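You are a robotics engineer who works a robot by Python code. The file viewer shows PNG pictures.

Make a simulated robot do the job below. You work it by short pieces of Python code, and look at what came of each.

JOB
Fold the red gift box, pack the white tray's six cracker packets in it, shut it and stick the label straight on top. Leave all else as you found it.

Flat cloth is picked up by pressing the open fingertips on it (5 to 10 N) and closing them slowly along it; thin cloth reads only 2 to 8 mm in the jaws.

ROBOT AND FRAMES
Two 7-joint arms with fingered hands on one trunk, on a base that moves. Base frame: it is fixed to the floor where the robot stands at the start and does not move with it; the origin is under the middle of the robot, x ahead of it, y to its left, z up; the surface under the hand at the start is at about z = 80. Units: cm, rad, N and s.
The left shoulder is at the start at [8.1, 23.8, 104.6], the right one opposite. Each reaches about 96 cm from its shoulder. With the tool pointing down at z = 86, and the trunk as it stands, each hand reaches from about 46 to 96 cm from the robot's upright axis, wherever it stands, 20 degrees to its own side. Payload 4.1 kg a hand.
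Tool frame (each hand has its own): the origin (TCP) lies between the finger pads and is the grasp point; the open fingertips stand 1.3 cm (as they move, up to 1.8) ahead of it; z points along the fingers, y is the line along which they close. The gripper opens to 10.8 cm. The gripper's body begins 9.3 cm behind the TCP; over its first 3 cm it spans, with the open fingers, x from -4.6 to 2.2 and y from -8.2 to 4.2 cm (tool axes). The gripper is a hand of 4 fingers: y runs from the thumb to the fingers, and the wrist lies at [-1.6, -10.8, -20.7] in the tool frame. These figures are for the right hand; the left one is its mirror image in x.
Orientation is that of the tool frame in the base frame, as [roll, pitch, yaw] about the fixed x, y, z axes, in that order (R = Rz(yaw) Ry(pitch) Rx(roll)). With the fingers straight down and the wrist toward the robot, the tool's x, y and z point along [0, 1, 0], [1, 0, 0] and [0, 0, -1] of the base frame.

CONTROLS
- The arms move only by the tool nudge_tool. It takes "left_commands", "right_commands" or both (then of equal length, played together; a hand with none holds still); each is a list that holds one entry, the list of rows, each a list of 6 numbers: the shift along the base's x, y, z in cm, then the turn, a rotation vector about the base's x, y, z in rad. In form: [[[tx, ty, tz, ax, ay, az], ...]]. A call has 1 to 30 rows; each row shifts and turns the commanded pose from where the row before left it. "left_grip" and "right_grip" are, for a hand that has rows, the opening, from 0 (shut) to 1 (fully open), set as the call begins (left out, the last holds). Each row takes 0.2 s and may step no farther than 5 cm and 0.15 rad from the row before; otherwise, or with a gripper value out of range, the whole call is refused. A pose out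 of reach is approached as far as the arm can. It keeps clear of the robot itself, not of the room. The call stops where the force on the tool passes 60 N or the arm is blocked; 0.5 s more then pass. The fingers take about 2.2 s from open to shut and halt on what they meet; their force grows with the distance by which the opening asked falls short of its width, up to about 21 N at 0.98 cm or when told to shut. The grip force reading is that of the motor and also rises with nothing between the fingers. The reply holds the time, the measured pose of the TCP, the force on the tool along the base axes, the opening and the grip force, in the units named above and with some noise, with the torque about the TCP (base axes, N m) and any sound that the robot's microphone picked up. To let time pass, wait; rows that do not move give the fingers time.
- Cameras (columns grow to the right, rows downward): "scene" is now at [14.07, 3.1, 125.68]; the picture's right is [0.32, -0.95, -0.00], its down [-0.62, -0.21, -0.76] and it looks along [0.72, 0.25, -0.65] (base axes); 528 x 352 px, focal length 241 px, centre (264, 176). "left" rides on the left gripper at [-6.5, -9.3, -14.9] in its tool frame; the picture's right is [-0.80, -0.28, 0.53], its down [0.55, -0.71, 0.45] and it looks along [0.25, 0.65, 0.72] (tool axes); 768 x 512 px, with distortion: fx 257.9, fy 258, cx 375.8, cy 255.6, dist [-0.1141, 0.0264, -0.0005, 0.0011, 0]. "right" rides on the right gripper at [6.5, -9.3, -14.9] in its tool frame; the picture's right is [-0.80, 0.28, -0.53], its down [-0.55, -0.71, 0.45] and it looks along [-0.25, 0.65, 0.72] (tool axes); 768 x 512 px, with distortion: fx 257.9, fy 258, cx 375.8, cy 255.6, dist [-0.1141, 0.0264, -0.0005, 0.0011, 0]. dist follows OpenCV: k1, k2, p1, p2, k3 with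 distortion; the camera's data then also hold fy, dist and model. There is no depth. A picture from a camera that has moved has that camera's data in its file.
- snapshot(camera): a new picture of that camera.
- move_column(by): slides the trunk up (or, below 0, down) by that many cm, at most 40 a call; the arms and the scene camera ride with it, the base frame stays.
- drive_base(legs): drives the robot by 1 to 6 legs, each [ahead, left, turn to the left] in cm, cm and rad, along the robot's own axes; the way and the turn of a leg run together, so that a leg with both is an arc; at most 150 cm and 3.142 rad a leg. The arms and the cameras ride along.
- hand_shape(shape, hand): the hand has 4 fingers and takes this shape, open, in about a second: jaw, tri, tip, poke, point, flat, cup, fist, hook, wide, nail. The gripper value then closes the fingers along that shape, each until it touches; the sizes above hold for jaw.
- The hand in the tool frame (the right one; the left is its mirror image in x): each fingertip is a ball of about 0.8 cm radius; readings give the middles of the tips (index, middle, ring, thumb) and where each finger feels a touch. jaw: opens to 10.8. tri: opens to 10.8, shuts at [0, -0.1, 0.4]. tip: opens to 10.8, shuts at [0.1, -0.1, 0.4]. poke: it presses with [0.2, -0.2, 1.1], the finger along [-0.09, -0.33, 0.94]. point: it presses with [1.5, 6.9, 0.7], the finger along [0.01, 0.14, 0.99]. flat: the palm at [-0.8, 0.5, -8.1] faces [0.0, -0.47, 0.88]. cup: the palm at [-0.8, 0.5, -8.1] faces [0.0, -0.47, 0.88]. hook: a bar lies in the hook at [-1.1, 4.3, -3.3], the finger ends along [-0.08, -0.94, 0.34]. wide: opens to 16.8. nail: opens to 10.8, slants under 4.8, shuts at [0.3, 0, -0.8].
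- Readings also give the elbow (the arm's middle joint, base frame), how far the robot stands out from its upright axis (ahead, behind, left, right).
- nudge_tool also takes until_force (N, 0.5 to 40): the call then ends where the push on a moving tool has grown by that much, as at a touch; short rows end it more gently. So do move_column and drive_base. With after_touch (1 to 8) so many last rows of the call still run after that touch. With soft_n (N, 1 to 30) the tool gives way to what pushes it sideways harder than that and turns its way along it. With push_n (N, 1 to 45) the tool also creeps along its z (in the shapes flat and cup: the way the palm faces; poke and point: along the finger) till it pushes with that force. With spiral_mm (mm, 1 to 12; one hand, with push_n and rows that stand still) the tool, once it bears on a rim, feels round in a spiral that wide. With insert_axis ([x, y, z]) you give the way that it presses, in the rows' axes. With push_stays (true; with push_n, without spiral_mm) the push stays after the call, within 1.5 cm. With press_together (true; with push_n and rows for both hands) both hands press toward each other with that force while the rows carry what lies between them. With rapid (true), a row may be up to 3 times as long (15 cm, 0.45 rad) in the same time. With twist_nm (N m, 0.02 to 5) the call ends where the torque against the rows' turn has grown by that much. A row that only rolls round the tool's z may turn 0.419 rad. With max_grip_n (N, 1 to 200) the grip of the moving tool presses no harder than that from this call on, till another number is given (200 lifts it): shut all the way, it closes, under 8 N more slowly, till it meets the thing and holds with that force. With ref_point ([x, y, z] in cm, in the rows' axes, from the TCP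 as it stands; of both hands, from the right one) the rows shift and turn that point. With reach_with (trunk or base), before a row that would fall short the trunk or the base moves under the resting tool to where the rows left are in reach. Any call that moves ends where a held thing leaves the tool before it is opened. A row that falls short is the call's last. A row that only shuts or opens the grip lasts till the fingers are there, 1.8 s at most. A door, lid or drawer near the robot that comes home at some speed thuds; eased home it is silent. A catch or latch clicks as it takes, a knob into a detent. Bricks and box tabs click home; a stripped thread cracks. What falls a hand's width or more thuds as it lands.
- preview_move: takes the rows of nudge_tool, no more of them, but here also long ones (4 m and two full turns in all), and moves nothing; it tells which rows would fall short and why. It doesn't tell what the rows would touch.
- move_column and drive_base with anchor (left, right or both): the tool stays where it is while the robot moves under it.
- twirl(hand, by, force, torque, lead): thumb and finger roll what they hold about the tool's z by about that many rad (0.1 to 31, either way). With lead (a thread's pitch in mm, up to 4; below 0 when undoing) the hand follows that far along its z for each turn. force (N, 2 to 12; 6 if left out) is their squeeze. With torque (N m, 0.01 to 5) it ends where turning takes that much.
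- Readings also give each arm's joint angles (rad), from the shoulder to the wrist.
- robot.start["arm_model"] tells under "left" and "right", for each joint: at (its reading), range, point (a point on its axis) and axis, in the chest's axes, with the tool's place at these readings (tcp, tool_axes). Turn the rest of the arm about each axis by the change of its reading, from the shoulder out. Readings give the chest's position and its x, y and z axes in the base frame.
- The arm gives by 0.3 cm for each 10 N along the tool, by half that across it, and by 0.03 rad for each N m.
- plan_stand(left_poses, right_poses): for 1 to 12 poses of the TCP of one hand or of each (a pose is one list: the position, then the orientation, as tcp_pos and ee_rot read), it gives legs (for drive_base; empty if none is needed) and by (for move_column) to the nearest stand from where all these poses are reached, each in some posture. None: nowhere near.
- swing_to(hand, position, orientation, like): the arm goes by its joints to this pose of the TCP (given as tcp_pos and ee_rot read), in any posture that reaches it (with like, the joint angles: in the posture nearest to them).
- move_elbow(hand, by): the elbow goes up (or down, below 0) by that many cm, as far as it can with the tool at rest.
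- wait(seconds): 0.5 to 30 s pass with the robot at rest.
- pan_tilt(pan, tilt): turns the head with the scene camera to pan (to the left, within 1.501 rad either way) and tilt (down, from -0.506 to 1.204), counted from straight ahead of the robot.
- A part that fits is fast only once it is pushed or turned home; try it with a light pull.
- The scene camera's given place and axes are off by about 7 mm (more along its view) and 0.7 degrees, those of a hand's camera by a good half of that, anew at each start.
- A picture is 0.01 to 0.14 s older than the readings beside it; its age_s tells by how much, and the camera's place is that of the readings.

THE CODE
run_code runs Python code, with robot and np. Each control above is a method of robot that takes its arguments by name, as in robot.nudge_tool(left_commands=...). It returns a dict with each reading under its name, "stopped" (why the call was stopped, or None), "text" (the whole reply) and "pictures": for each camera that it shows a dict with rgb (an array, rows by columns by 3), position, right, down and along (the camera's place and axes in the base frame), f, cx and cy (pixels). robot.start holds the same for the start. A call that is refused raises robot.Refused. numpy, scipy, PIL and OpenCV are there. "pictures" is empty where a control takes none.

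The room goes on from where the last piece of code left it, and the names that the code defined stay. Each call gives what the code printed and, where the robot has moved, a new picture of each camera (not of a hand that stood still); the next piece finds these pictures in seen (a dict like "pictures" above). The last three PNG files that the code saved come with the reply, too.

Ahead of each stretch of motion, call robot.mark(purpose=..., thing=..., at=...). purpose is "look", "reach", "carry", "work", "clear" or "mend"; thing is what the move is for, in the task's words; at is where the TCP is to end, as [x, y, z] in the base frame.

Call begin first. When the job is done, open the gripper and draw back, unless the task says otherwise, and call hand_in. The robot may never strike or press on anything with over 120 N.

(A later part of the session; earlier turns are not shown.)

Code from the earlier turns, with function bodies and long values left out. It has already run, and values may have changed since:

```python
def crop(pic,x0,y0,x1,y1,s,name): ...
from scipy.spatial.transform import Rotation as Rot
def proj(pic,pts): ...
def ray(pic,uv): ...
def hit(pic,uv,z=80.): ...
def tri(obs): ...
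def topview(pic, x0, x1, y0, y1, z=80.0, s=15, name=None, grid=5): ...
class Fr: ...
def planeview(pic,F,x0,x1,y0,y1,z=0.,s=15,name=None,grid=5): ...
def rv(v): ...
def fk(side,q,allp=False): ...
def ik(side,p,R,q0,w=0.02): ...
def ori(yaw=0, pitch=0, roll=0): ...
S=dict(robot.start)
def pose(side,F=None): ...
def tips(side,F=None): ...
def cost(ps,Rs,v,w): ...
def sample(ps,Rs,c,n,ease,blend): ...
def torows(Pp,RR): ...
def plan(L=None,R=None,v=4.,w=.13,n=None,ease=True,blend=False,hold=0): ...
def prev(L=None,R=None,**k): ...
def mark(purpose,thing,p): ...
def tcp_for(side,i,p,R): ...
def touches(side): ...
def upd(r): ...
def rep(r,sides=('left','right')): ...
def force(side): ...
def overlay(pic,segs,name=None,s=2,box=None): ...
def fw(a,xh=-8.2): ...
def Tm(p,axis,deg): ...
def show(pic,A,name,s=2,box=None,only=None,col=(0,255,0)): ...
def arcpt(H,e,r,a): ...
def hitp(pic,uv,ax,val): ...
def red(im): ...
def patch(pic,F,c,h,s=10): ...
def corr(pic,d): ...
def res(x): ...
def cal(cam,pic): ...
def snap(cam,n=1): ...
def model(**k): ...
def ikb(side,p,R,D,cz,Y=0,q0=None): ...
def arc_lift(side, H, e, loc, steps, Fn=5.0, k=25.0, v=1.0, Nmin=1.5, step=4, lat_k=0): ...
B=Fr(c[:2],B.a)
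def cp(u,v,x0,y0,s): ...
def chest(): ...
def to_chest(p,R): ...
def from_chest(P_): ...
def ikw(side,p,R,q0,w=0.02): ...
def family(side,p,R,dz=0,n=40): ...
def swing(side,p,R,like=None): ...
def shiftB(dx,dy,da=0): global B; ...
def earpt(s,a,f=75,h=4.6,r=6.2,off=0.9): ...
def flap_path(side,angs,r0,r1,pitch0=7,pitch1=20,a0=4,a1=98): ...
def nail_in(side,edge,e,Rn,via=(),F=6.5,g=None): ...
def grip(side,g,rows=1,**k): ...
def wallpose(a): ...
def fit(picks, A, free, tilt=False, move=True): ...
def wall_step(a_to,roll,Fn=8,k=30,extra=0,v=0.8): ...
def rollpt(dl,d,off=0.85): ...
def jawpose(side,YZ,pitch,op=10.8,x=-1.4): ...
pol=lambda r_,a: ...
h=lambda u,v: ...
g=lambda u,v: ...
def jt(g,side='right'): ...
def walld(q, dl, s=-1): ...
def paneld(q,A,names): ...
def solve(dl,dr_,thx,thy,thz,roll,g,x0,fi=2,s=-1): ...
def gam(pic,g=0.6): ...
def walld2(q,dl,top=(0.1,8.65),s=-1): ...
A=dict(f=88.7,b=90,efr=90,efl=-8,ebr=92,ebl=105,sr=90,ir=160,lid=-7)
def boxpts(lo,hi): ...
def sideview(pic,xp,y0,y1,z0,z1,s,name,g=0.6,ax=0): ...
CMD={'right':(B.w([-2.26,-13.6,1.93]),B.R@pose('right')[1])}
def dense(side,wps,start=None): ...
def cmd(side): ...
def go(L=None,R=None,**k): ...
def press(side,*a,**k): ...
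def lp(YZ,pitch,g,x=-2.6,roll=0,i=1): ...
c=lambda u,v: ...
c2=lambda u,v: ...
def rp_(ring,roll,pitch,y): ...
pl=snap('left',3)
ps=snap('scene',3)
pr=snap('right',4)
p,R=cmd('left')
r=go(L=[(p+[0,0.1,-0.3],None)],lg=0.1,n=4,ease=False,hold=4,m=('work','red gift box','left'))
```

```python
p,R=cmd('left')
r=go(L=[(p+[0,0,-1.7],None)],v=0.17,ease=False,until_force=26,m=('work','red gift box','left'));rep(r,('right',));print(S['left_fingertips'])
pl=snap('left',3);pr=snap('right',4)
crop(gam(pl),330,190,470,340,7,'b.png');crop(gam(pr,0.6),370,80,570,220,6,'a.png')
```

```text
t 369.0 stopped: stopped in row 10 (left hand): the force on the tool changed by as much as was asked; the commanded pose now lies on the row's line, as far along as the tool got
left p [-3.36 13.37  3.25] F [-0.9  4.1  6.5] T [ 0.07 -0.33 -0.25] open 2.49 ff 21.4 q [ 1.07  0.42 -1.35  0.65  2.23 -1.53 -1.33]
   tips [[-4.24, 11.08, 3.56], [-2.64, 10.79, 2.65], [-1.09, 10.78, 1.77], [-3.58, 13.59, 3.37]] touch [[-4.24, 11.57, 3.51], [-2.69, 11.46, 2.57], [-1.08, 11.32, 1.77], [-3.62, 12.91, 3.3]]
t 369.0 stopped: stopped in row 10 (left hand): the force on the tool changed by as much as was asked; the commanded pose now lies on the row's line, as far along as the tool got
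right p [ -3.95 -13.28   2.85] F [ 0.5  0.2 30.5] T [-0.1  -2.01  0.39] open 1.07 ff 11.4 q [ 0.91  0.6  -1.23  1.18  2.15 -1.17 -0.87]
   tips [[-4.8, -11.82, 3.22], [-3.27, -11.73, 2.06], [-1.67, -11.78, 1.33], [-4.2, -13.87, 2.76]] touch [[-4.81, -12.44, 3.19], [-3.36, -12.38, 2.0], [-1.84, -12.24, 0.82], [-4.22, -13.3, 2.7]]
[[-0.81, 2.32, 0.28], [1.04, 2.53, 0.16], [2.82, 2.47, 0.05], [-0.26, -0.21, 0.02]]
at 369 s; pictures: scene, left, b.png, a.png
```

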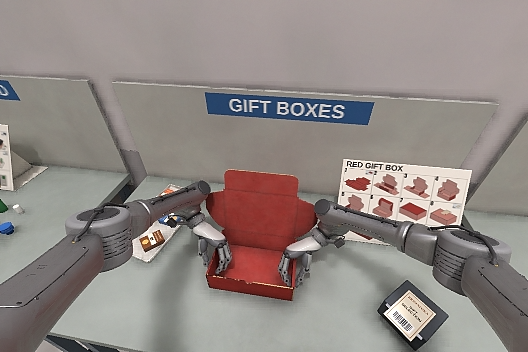

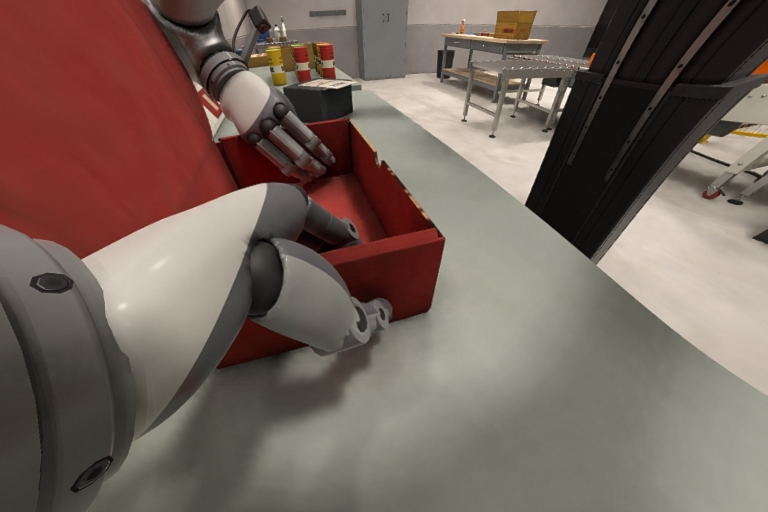

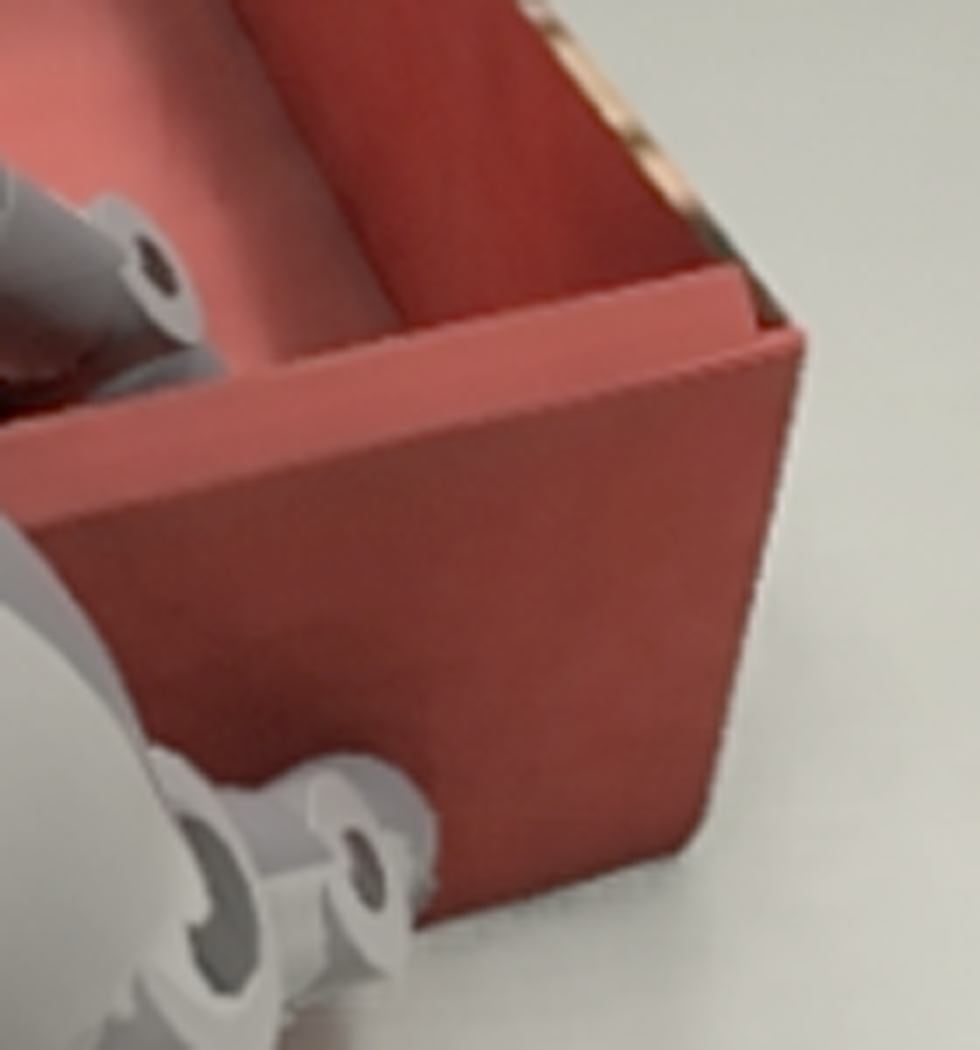

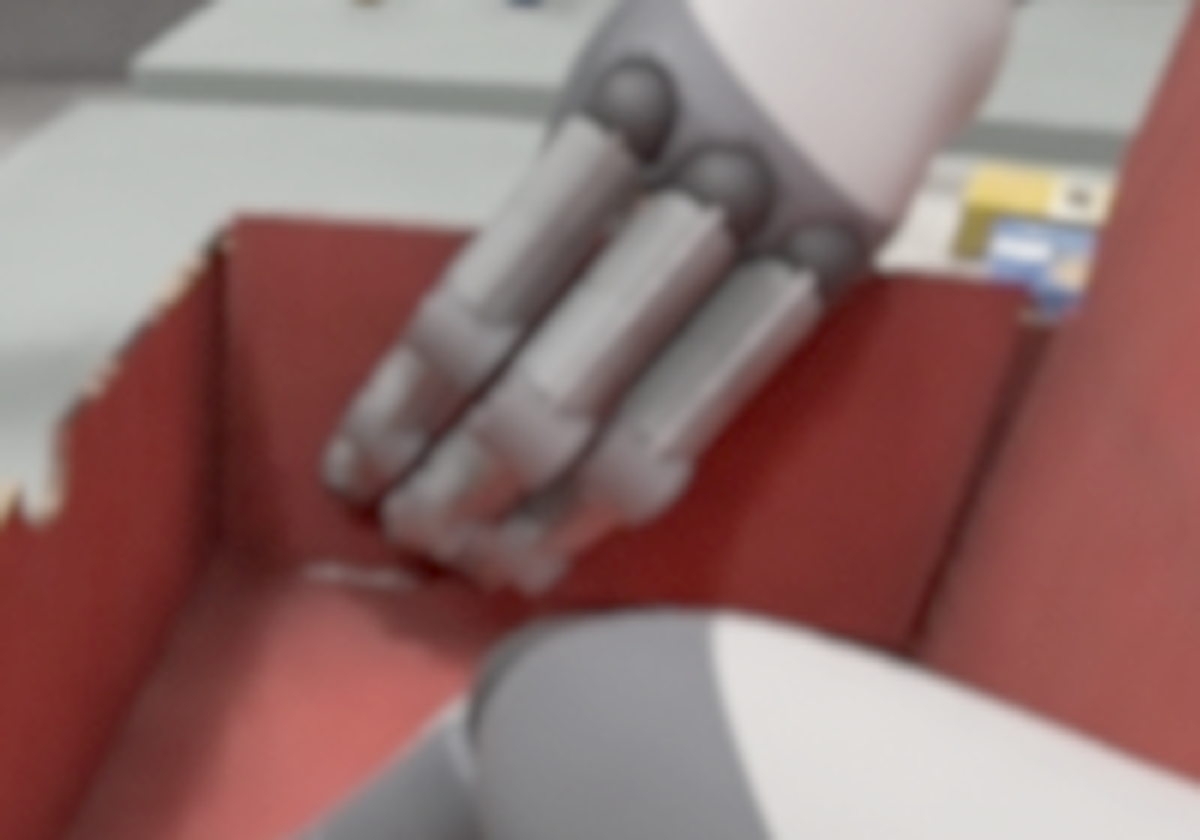

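```python
for z in (0.25,0.6,1.0): print(z,np.round(hitp(pr,cp(360,578,370,80,6),2,z),2))
print('apex',[np.round(hitp(pr,cp(*uv,370,80,6),1,12.5),2) for uv in ((236,215),(1028,290))])
t=tri([(pr,cp(236,215,370,80,6)),(pl,cp(738,265,330,190,7))]);print(B.b(t[0]),t[1])
print('outer top corner',np.round(hitp(pl,cp(803,333,330,190,7),1,13.1),2),'bottom',np.round(hitp(pl,cp(690,850,330,190,7),2,0.05),2))
sideview(pl,-8.15,10,16,5,11,130,'b.png')
A.update(il=170);show(dict(pr,rgb=gam(pr,0.6)),A,'a.png',6,(370,80,570,220),only=['sl','il','base','front','back','slotl-4'])
```

```text
0.25 [-4.4  12.28  0.25]
0.6 [-4.33 11.58  0.6 ]
1.0 [-4.24 10.78  1.  ]
apex [array([-7.86, 12.5 ,  8.42]), array([ 8.33, 12.5 ,  8.26])]
[-7.88675524 12.45969648  8.45562551] [array([-0.3, -0.2]), array([-0.5,  0.4])]
outer top corner [-8.28 13.1   8.11] bottom [-8.28 13.14  0.05]
at 369 s; pictures: b.png, a.png
```

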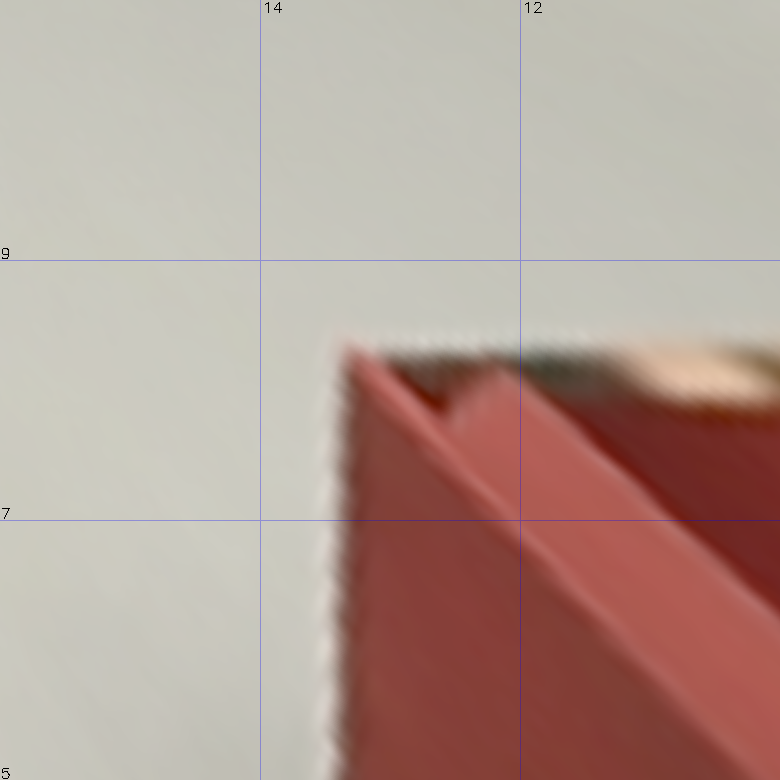

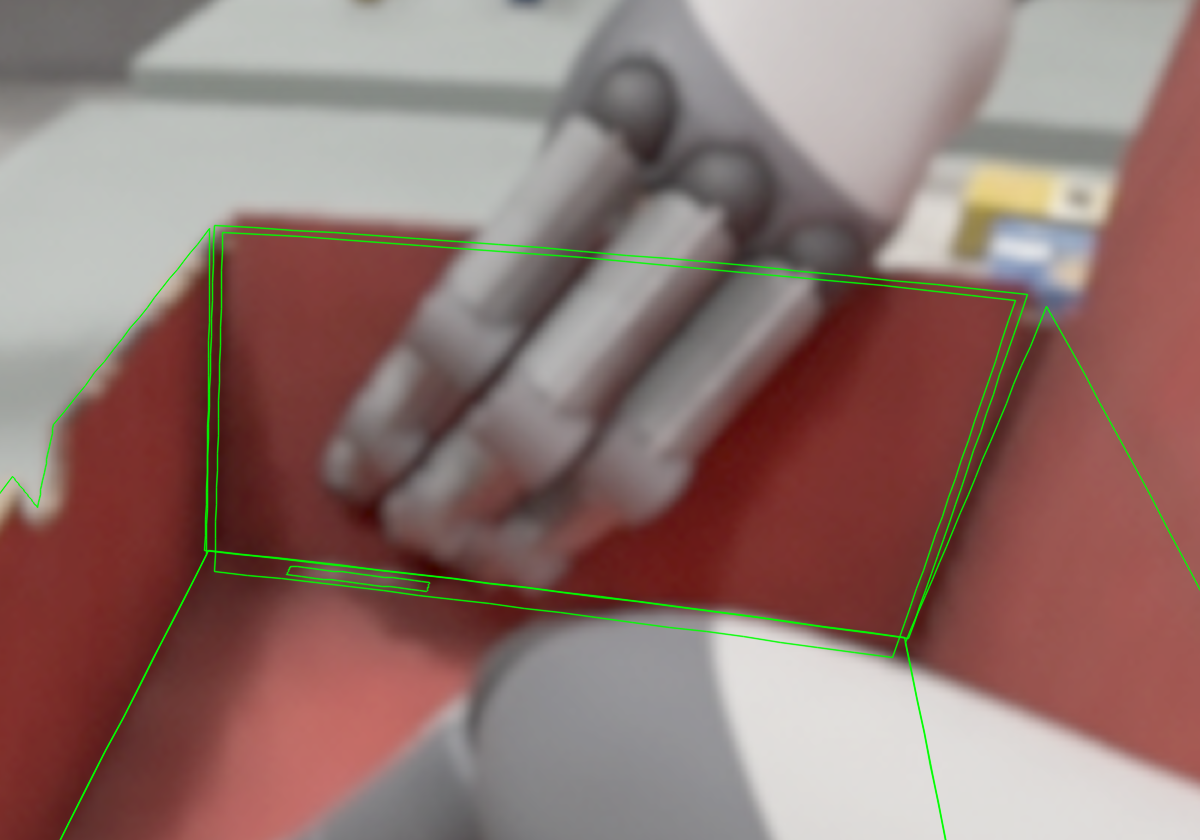

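```python
shiftB(0.2,-0.1,0)
p,R=pose('left');CMD.pop('left',None)
r=go(L=[(p+[-0.25,0,-0.9],None)],n=6,ease=False,hold=2,m=('work','red gift box','left'));rep(r,('right',));print(S['left_fingertips'])
pl=snap('left',3);pr=snap('right',4)
crop(gam(pl),330,190,470,340,7,'b.png');crop(gam(pr,0.6),370,80,570,220,6,'a.png')
```

```text
t 371.1 stopped: None
left p [-3.49 13.71  2.94] F [-3.4  7.5 28.9] T [ 0.06 -0.8  -0.56] open 2.28 ff 21.5 q [ 1.07  0.4  -1.34  0.6   2.22 -1.54 -1.36]
   tips [[-4.38, 11.55, 3.19], [-2.77, 11.13, 2.36], [-1.21, 11.11, 1.49], [-3.67, 13.84, 3.11]] touch [[-4.37, 12.05, 3.16], [-2.88, 11.92, 2.22], None, [-3.59, 13.34, 3.07]]
t 371.1 stopped: None
right p [ -4.16 -13.18   2.86] F [ 0.8  0.3 28.4] T [-0.09 -1.98  0.38] open 1.08 ff 11.0 q [ 0.91  0.59 -1.23  1.16  2.15 -1.17 -0.87]
   tips [[-5.01, -11.72, 3.23], [-3.48, -11.62, 2.07], [-1.89, -11.68, 1.33], [-4.41, -13.77, 2.77]] touch [[-5.07, -12.3, 3.22], [-3.61, -12.31, 2.06], [-2.09, -12.11, 0.89], [-4.38, -13.26, 2.68]]
[[-0.78, 2.19, 0.32], [1.04, 2.53, 0.16], [2.82, 2.47, 0.05], [-0.25, -0.12, -0.05]]
at 371 s; pictures: scene, b.png, a.png
```

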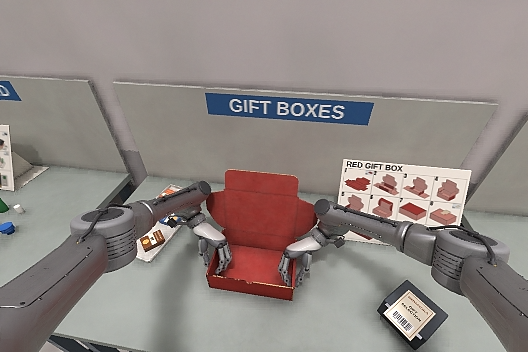

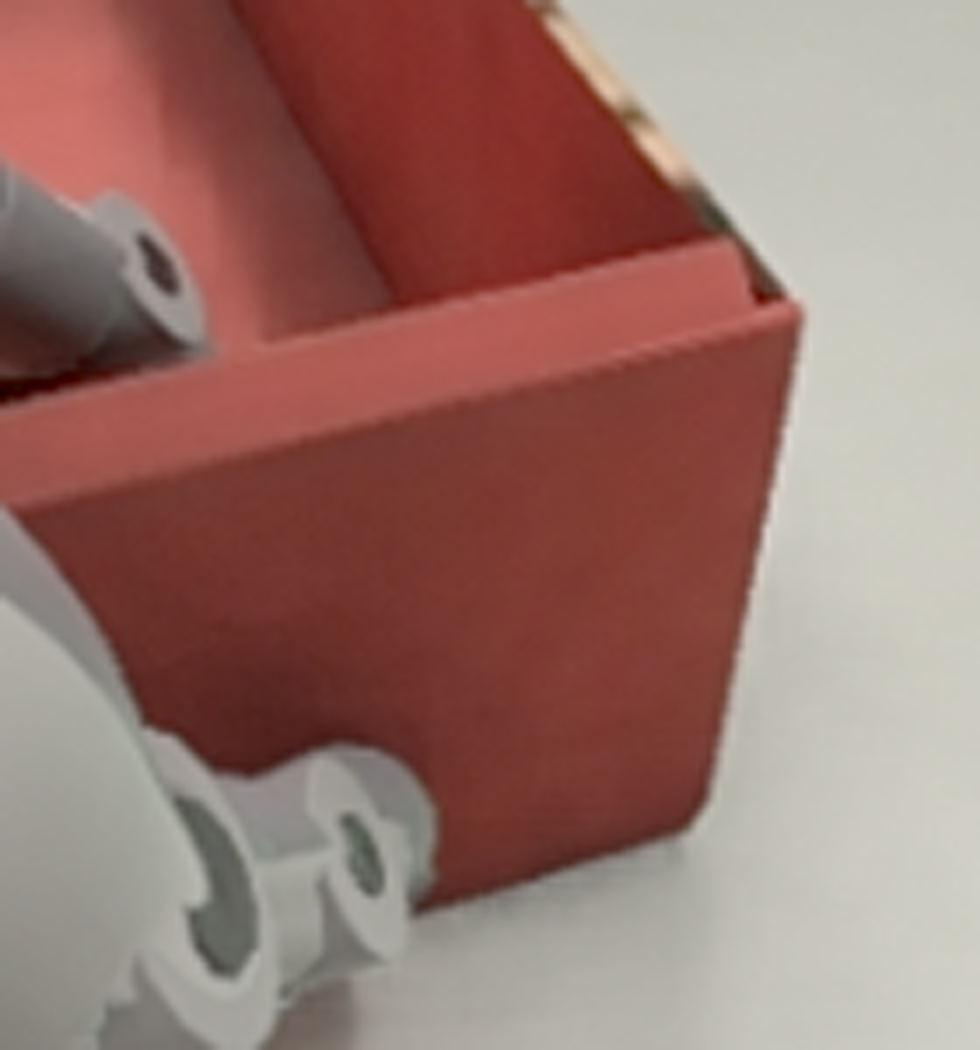

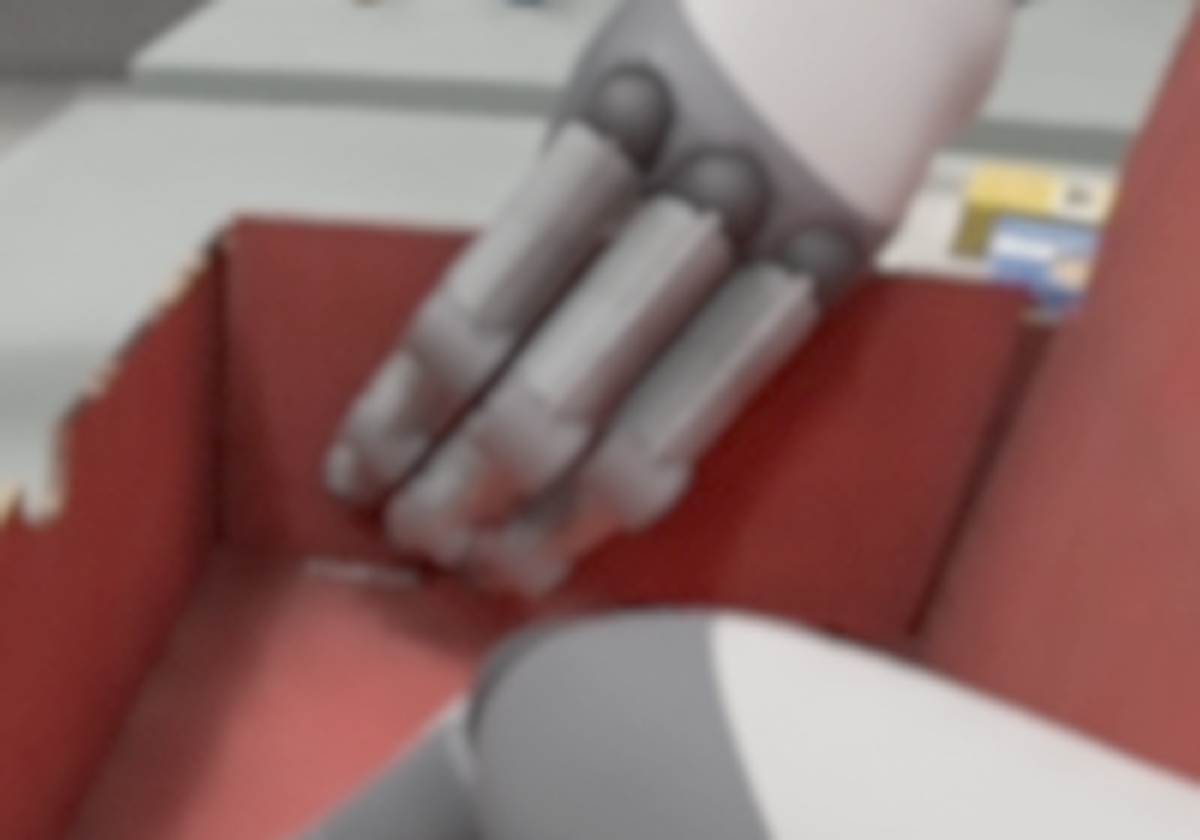

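```python
p,R=cmd('left')
r=go(L=[(p+[-0.1,0.5,-0.3],None)],n=6,ease=False,hold=3,m=('work','red gift box','left'));rep(r,('right',));print(S['left_fingertips'])
pl=snap('left',3);pr=snap('right',4)
crop(gam(pl),330,190,470,340,7,'b.png');crop(gam(pr,0.6),370,80,570,220,6,'a.png')
```

```text
t 373.4 stopped: None
left p [-3.48 13.77  2.9 ] F [-3.9  0.7 33.4] T [ 0.24 -1.08 -0.81] open 2.31 ff 20.9 q [ 1.07  0.39 -1.34  0.6   2.21 -1.55 -1.37]
   tips [[-4.39, 11.62, 3.13], [-2.88, 11.28, 2.3], [-1.21, 11.15, 1.47], [-3.61, 13.65, 3.13]] touch [[-4.5, 12.05, 3.2], None, None, [-3.74, 13.22, 3.17]]
t 373.4 stopped: None
right p [ -4.16 -13.2    2.85] F [ 2.5  0.8 30.4] T [-0.11 -2.    0.47] open 1.09 ff 11.5 q [ 0.91  0.59 -1.23  1.16  2.15 -1.18 -0.88]
   tips [[-5.02, -11.75, 3.22], [-3.48, -11.65, 2.05], [-1.89, -11.7, 1.33], [-4.41, -13.79, 2.76]] touch [[-5.1, -12.24, 3.16], [-3.56, -12.39, 2.15], [-2.01, -12.09, 0.74], [-4.37, -13.16, 2.76]]
[[-0.78, 2.19, 0.32], [0.96, 2.44, 0.23], [2.82, 2.47, 0.05], [-0.23, 0.13, -0.12]]
at 373 s; pictures: scene, b.png, a.png
```

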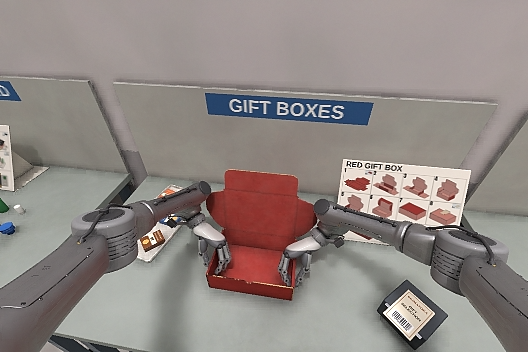

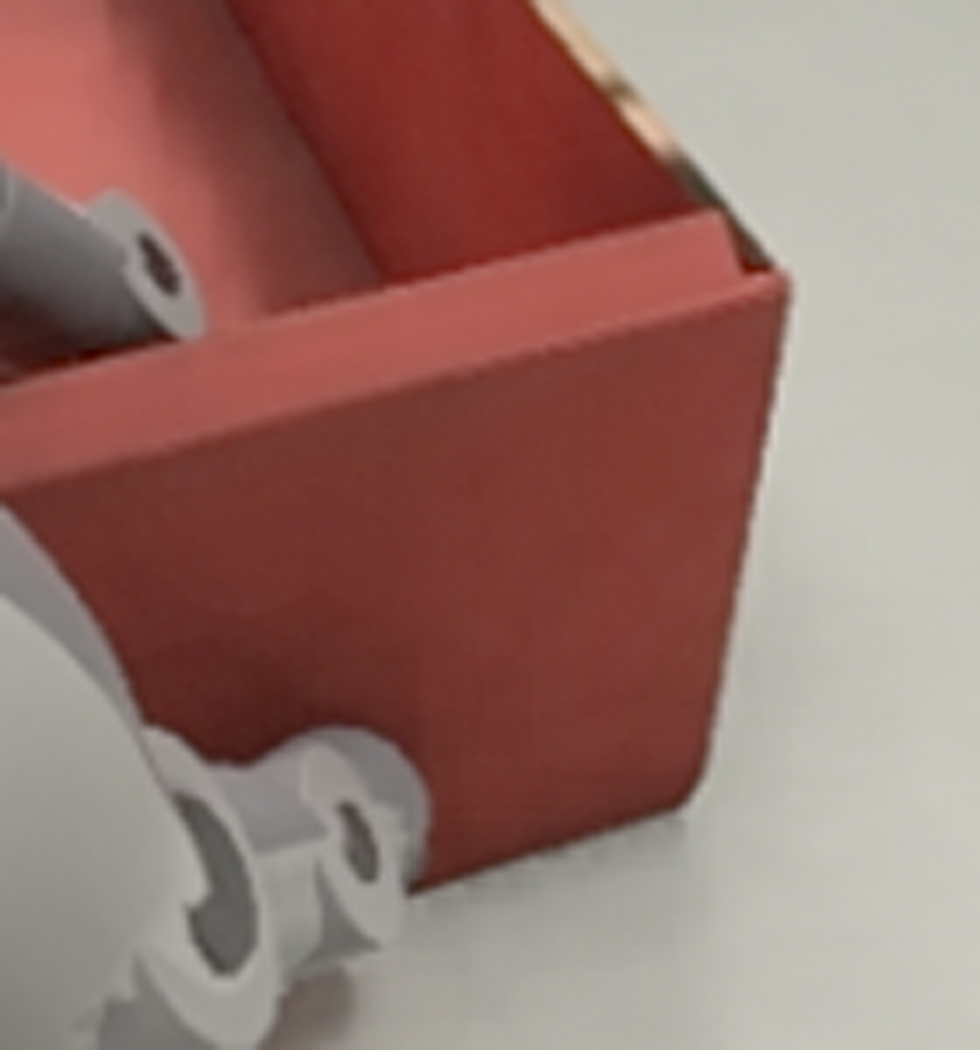

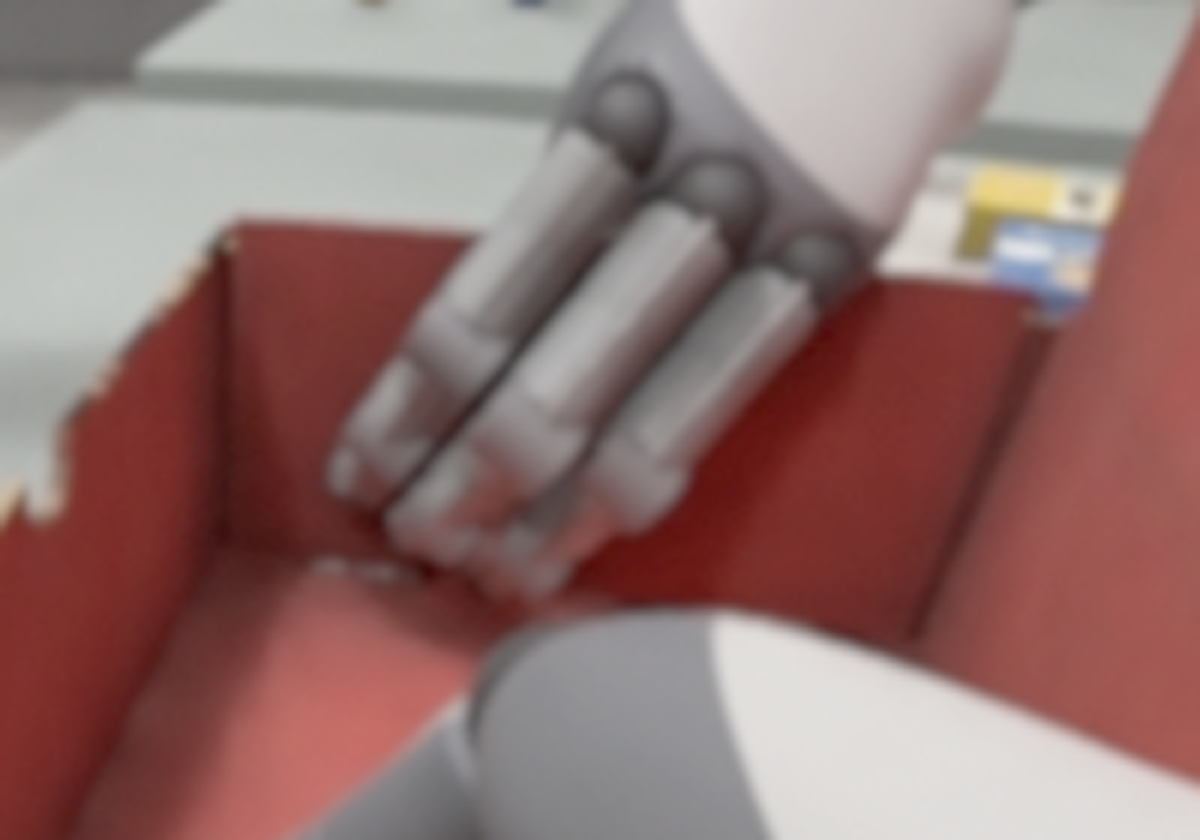

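```python
p,R=cmd('left')
R_=rv([0,np.radians(5),0])@R
wp=[(p+[-0.3,0.3,-0.05],R_)];prev(L=wp)
r=go(L=wp,n=8,ease=False,hold=2,m=('work','red gift box','left'));rep(r,('right',));print(S['left_fingertips'])
pl=snap('left',3);pr=snap('right',4)
crop(gam(pl),330,190,470,340,7,'b.png');crop(gam(pr,0.6),370,80,570,220,6,'a.png')
```

```text
1 rows: left hand would fall short: row 1 (row 1: the arm is stretched; short by 0.3 cm and 0.052 rad; the last pose is in reach with the trunk moved by -15.0 cm; with reach_with the robot looks for a place from which the rows are in reach)
left fingertips at the last pose, as now bent (base frame): [[70.8, 32.1, 82.2], [72.3, 32.1, 81.2], [73.8, 32.1, 80.2], [71.2, 34.3, 82.1]]
t 375.9 stopped: None
left p [-3.15 13.84  2.63] F [ -2.3 -10.1  33.3] T [ 0.51 -2.57 -1.45] open 2.21 ff 21.0 q [ 1.01  0.23 -0.72  0.36  1.57 -1.76 -1.43]
   tips [[-4.14, 11.82, 2.86], [-2.62, 11.34, 1.98], [-0.97, 11.19, 1.12], [-3.36, 13.9, 2.81]] touch [[-4.14, 12.3, 2.87], None, [-1.19, 11.27, 0.23], [-3.4, 13.23, 2.73]]
t 375.9 stopped: None
right p [ -4.18 -13.17   2.83] F [ 3.   4.2 29.4] T [-0.11 -2.04  0.53] open 1.22 ff 10.9 q [ 0.91  0.58 -1.23  1.16  2.15 -1.18 -0.88]
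   tips [[-5.21, -11.66, 3.11], [-3.5, -11.61, 2.04], [-1.91, -11.65, 1.32], [-4.43, -13.73, 2.72]] touch [[-5.1, -12.18, 3.18], [-3.52, -12.19, 1.98], [-2.05, -11.91, 0.72], [-4.38, -13.12, 2.8]]
[[-0.82, 2.08, 0.33], [0.96, 2.44, 0.23], [2.82, 2.47, 0.05], [-0.27, -0.05, -0.04]]
at 376 s; pictures: scene, left, b.png, a.png
```

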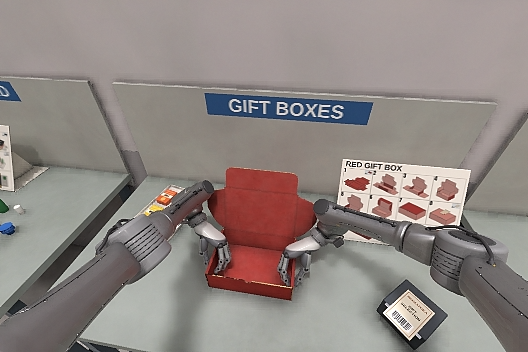

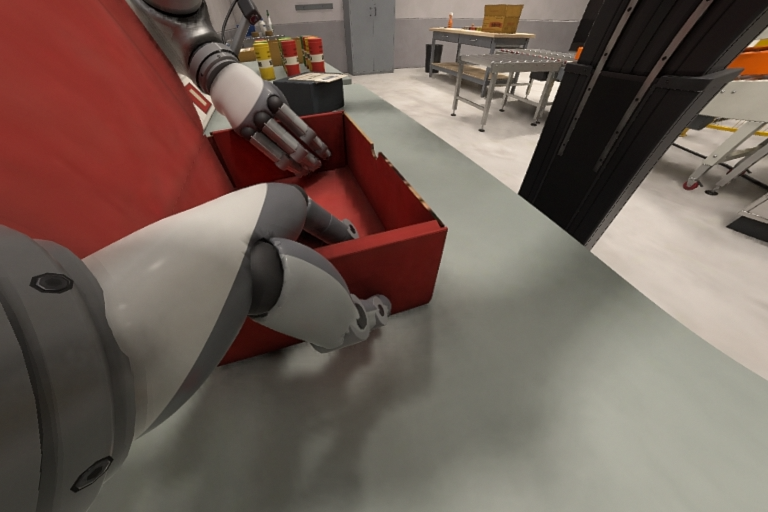

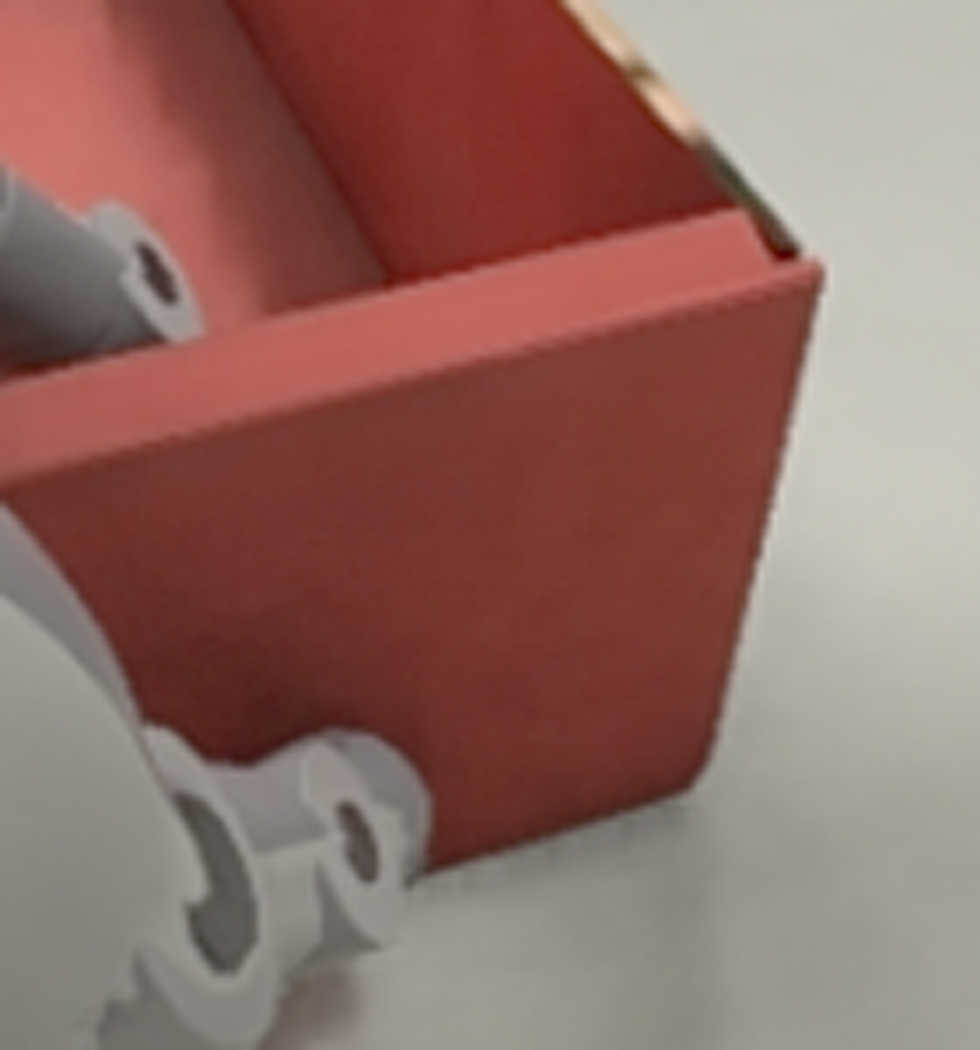

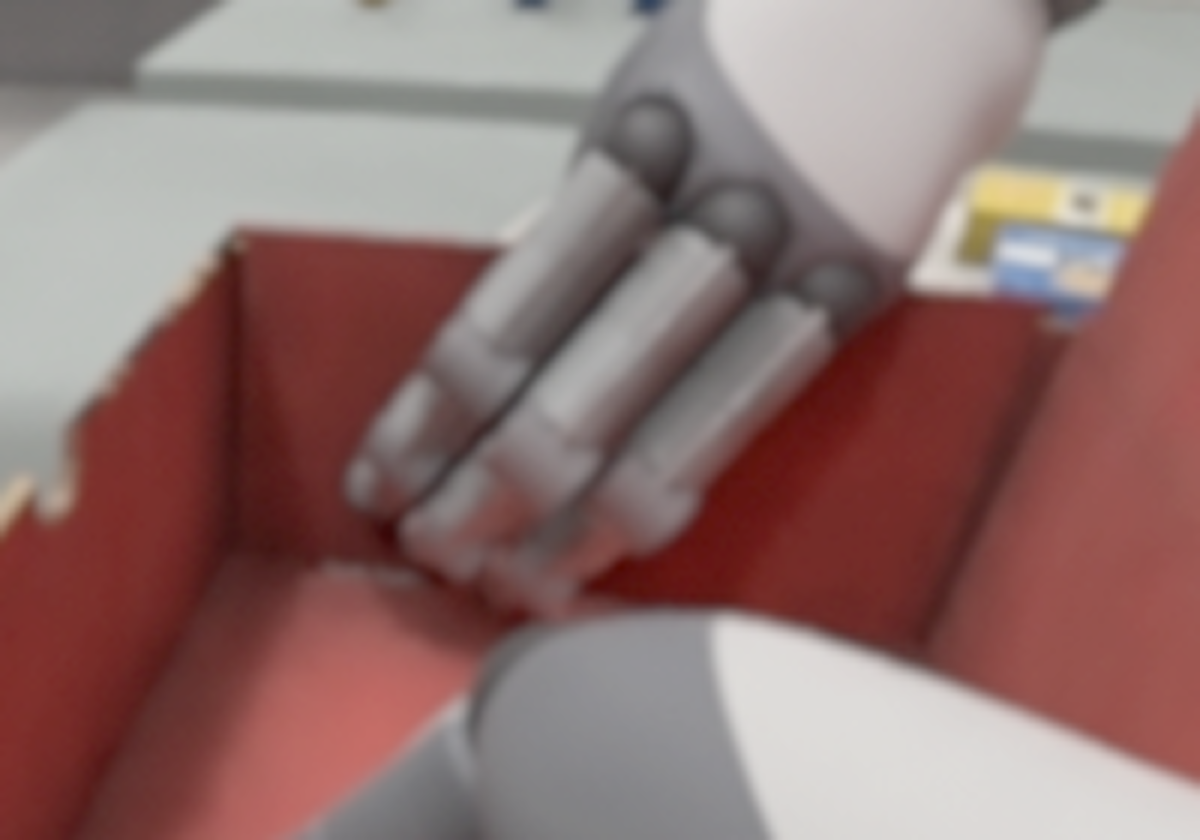

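```python
print(r['text'][-600:])
pl=snap('left',8);pr=snap('right',8)
t=tri([(pr,cp(240,227,370,80,6)),(pl,cp(738,210,330,190,7))]);print('apex',B.b(t[0]),t[1])
print('outer top corner',np.round(hitp(pl,cp(824,264,330,190,7),1,13.2),2),'bottom',np.round(hitp(pl,cp(698,788,330,190,7),2,0.05),2))
crop(gam(pl,0.5),200,90,400,200,6,'b.png');crop(gam(pr,0.5),400,160,480,190,14,'a.png')
print(np.round(B.b(S['left_elbow']),1),np.round(B.b(S['right_elbow']),1),S['chest'] if 'chest' in S else [k for k in S])
```

```text
1.5, 0.28], [-2.8, 1.38, -0.09], [0.16, -0.56, 0.22]]
right_touch: [[0.9, 1.03, 0.3], [-1.08, 0.92, 0.32], [-3.03, 1.09, 0.47], [0.14, 0.05, 0.15]]
right_joint angles: [0.909, 0.585, -1.227, 1.157, 2.154, -1.175, -0.876]
right_elbow: [70.35, -23.41, 115.53]
left joints allow a turn about the tool's z of: [0.0, 0.0]
trunk travel left (down, up): [-84.3, 9.7]
robot x, y, heading: [22.68, 1.59, 0.289]
stands out: [77.5, 28.9, 32.0, 45.4]
chest position: [22.46, 1.75, 133.65]
chest axes: [[0.9592, 0.2826, 0.0018], [-0.2826, 0.9592, 0.0012], [-0.0014, -0.0017, 1.0]]
head pan, tilt: [-0.002, 0.681]
apex [-8.02166244 12.55035869  8.16970673] [array([0.4, 0.3]), array([ 0.9, -0.7])]
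outer top corner [-8.51 13.2   7.85] bottom [-8.35 13.37  0.05]
[-19.4  19.3  35.6] [-13.4 -42.9  35.5] ['stopped', 'text', 'time', 'left_tcp_pos', 'left_ee_rot', 'left_ft_force', 'left_wrist_torque', 'left_opening', 'left_finger_force', 'left_shape', 'left_fingertips', 'left_joint angles', 'left_elbow', 'right_tcp_pos', 'right_ee_rot', 'right_ft_force', 'right_wrist_torque', 'right_opening', 'right_finger_force', 'right_shape', 'right_fingertips', 'right_joint angles', 'right_elbow', 'trunk travel left (down, up)', 'robot x, y, heading', 'stands out', 'chest position', 'chest axes', 'head pan, tilt', 'pictures', 'arm_model', "left joints allow a turn about the tool's z of", "right joints allow a turn about the tool's z of", 'left_mean force', 'left_still pressing with', 'right_mean force', 'stopped in row 7 (right hand)', 'stopped in row 6 (right hand)', 'stopped in row 8 (right hand)', 'stopped in row 9 (right hand)', 'stopped in row 4 (right hand)', 'stopped in row 10 (right hand)', 'stopped in row 5 (right hand)', 'right_still pressing with', 'stopped in row 6 (left hand)', 'stopped in row 10 (left hand)', 'stopped in row 3 (left hand)', 'stopped in row 1 (right hand)', 'the right forearm leant on something, up to 35 N', 'the right forearm leant on something, up to 12 N', 'stopped in row 11 (right hand)', 'the right wrist leant on something, up to 5 N', 'the right wrist leant on something, up to 4 N', 'heard', 'left_touch', 'right_touch']
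at 376 s; pictures: b.png, a.png
```

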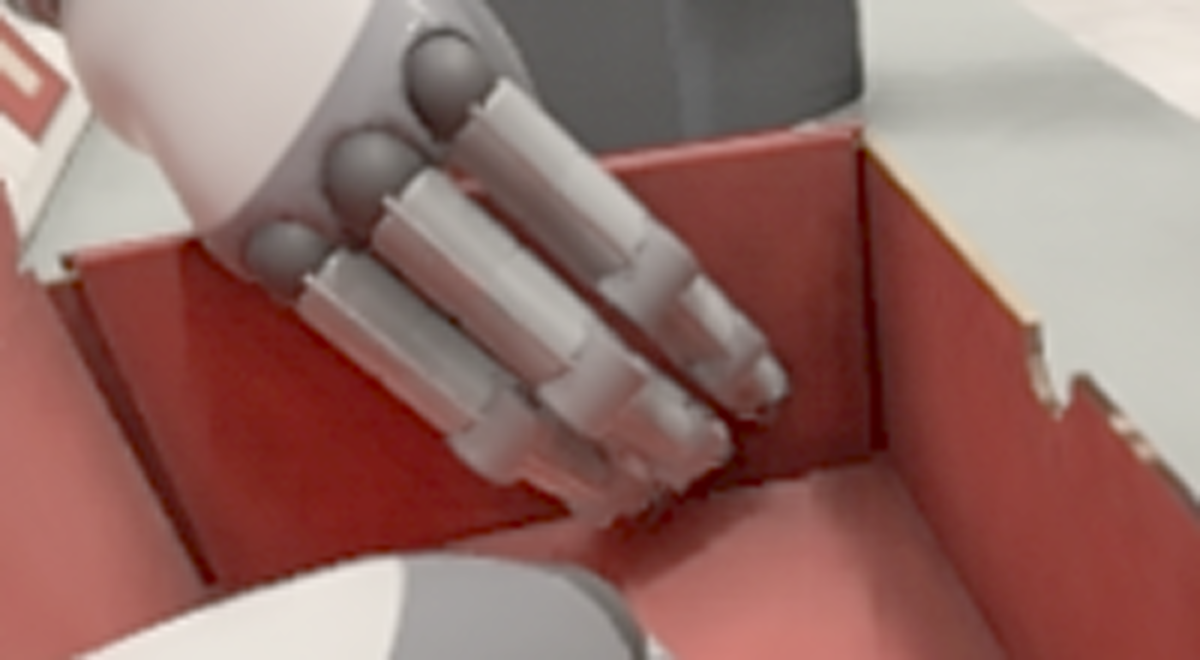

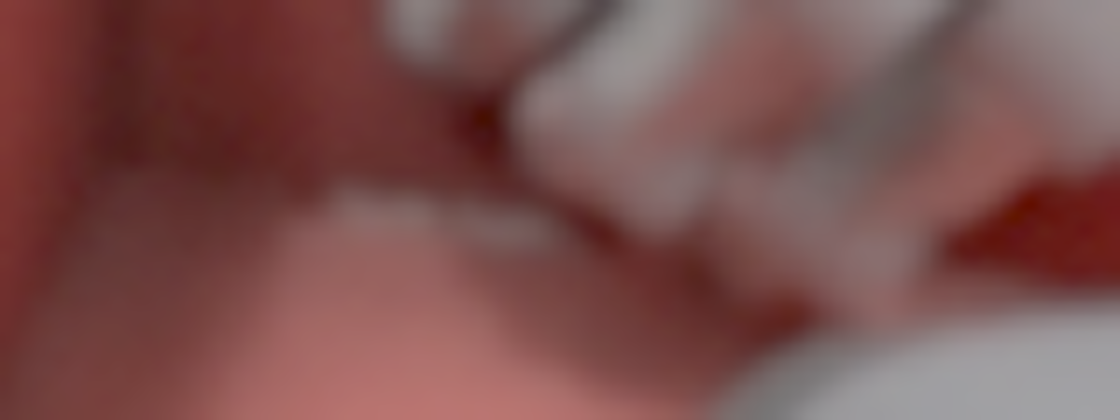

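```python
print('right apex',[np.round(hitp(pl,cp(*uv,200,90,6),1,-12.3),2) for uv in ((858,135),(78,262))])
mark('work','red gift box',pose('left')[0])
r=upd(robot.move_column(by=-10,anchor='both'));rep(r);CMD.clear()
print(np.round(B.b(S['left_elbow']),1),np.round(B.b(S['right_elbow']),1))
```

```text
right apex [array([ -8.54, -12.3 ,   7.84]), array([  7.69, -12.3 ,   7.89])]
t 376.8 stopped: None
left p [-3.15 13.84  2.63] F [-2.1 -8.4 31.2] T [ 0.45 -2.56 -1.45] open 2.21 ff 21.8 q [ 1.01  0.23 -0.72  0.36  1.57 -1.76 -1.43]
   tips [[-4.14, 11.82, 2.86], [-2.63, 11.34, 1.97], [-0.98, 11.19, 1.11], [-3.36, 13.9, 2.81]] touch [[-4.04, 12.3, 2.87], None, [-1.17, 11.22, 0.26], [-3.42, 13.26, 2.83]]
right p [ -4.18 -13.17   2.83] F [ 3.3  4.7 29.8] T [-0.08 -2.    0.47] open 1.24 ff 10.9 q [ 0.91  0.58 -1.23  1.16  2.15 -1.18 -0.88]
   tips [[-5.21, -11.66, 3.11], [-3.5, -11.61, 2.04], [-1.91, -11.65, 1.32], [-4.43, -13.73, 2.72]] touch [[-5.18, -12.21, 3.15], [-3.55, -12.21, 2.04], [-2.14, -12.0, 0.74], [-4.35, -13.13, 2.82]]
  > left hand out of reach, approached as far as the arm can: row 1
[-19.4  19.3  35.6] [-13.  -42.8  35.7]
at 377 s; pictures: scene
```

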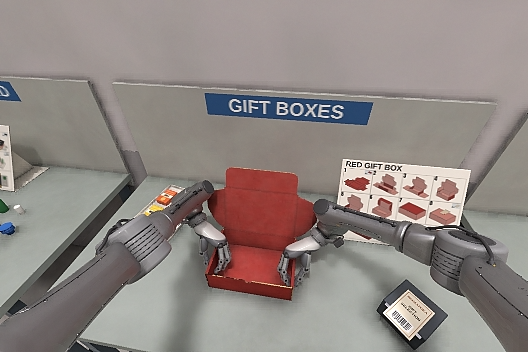

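```python
def pv(d,rot=(0,0,0)):
    row=list(B.R@np.array(d,float))+list(B.R@np.radians(rot))
    print(d,rot,robot.preview_move(left_commands=[[row]])['text'].split('\n')[0])
pv((0,0,0));pv((0,0,-0.4));pv((-0.3,0,-0.4));pv((0,0,0),(0,-2,0));pv((0,0,-0.4),(0,-2,0));pv((0,0,-0.5),(0,-4,0));pv((0,0,0.4))
p,R=pose('left');print(np.round(Rot.from_matrix(R@(rv([0,np.radians(35),0])@ori(-91,2,0)).T).as_rotvec(degrees=True),1))
o=fk('left',np.array(S['left_joint angles']),True);print([np.round(from_chest(x_),1) for x_ in o[2]])
```

```text
(0, 0, 0) (0, 0, 0) every row is in reach
(0, 0, -0.4) (0, 0, 0) every row is in reach
(-0.3, 0, -0.4) (0, 0, 0) every row is in reach
(0, 0, 0) (0, -2, 0) every row is in reach
(0, 0, -0.4) (0, -2, 0) every row is in reach
(0, 0, -0.5) (0, -4, 0) every row is in reach
(0, 0, 0.4) (0, 0, 0) every row is in reach
[ 0.7 -1.8 -3.7]
[array([-53.3,   5.8,  53.8]), array([-52.6,  13.1,  54.8]), array([-43.1,  15.5,  48.7]), array([-19.5,  18.9,  36.1]), array([-10. ,  20.7,  30.7]), array([10. , 24.3, 19.3]), array([ 7.4, 21. , 15.7])]
at 377 s; pictures: scene
```

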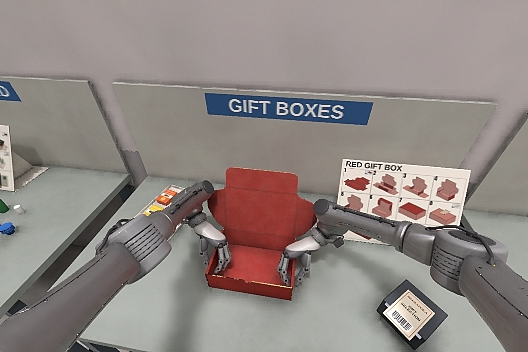

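```python
mark('work','red gift box',pose('left')[0]+[0,0,-0.2])
d=B.R@np.array([-0.02,0.0,-0.1])
r=upd(robot.nudge_tool(left_commands=[[list(d)+[0,0,0]]*4+[[0.]*6]*2]));rep(r);print(S['left_fingertips'])
pl=snap('left',3);pr=snap('right',6)
crop(gam(pl),330,190,470,340,7,'b.png');crop(gam(pr,0.6),370,80,570,220,6,'a.png')
```

```text
t 378.4 stopped: None
left p [-3.37 13.91  2.66] F [ 5.3 -7.1 35.7] T [ 0.46 -2.32 -1.35] open 2.21 ff 21.2 q [ 1.01  0.22 -0.71  0.35  1.57 -1.76 -1.43]
   tips [[-4.35, 11.89, 2.89], [-2.84, 11.41, 2.0], [-1.25, 11.35, 1.29], [-3.57, 13.97, 2.84]] touch [[-4.3, 12.49, 2.91], None, [-1.36, 11.34, 0.43], [-3.71, 13.38, 2.87]]
right p [ -4.18 -13.17   2.83] F [ 1.9  3.8 30.2] T [-0.12 -2.05  0.56] open 1.21 ff 10.8 q [ 0.91  0.58 -1.23  1.16  2.15 -1.18 -0.88]
   tips [[-5.21, -11.66, 3.11], [-3.5, -11.61, 2.04], [-1.91, -11.65, 1.32], [-4.43, -13.73, 2.72]] touch [[-5.1, -12.21, 3.2], [-3.52, -12.19, 2.05], [-2.07, -12.02, 0.81], [-4.41, -13.19, 2.7]]
[[-0.82, 2.08, 0.33], [0.96, 2.44, 0.23], [2.68, 2.39, -0.06], [-0.27, -0.05, -0.04]]
at 378 s; pictures: scene, b.png, a.png
```

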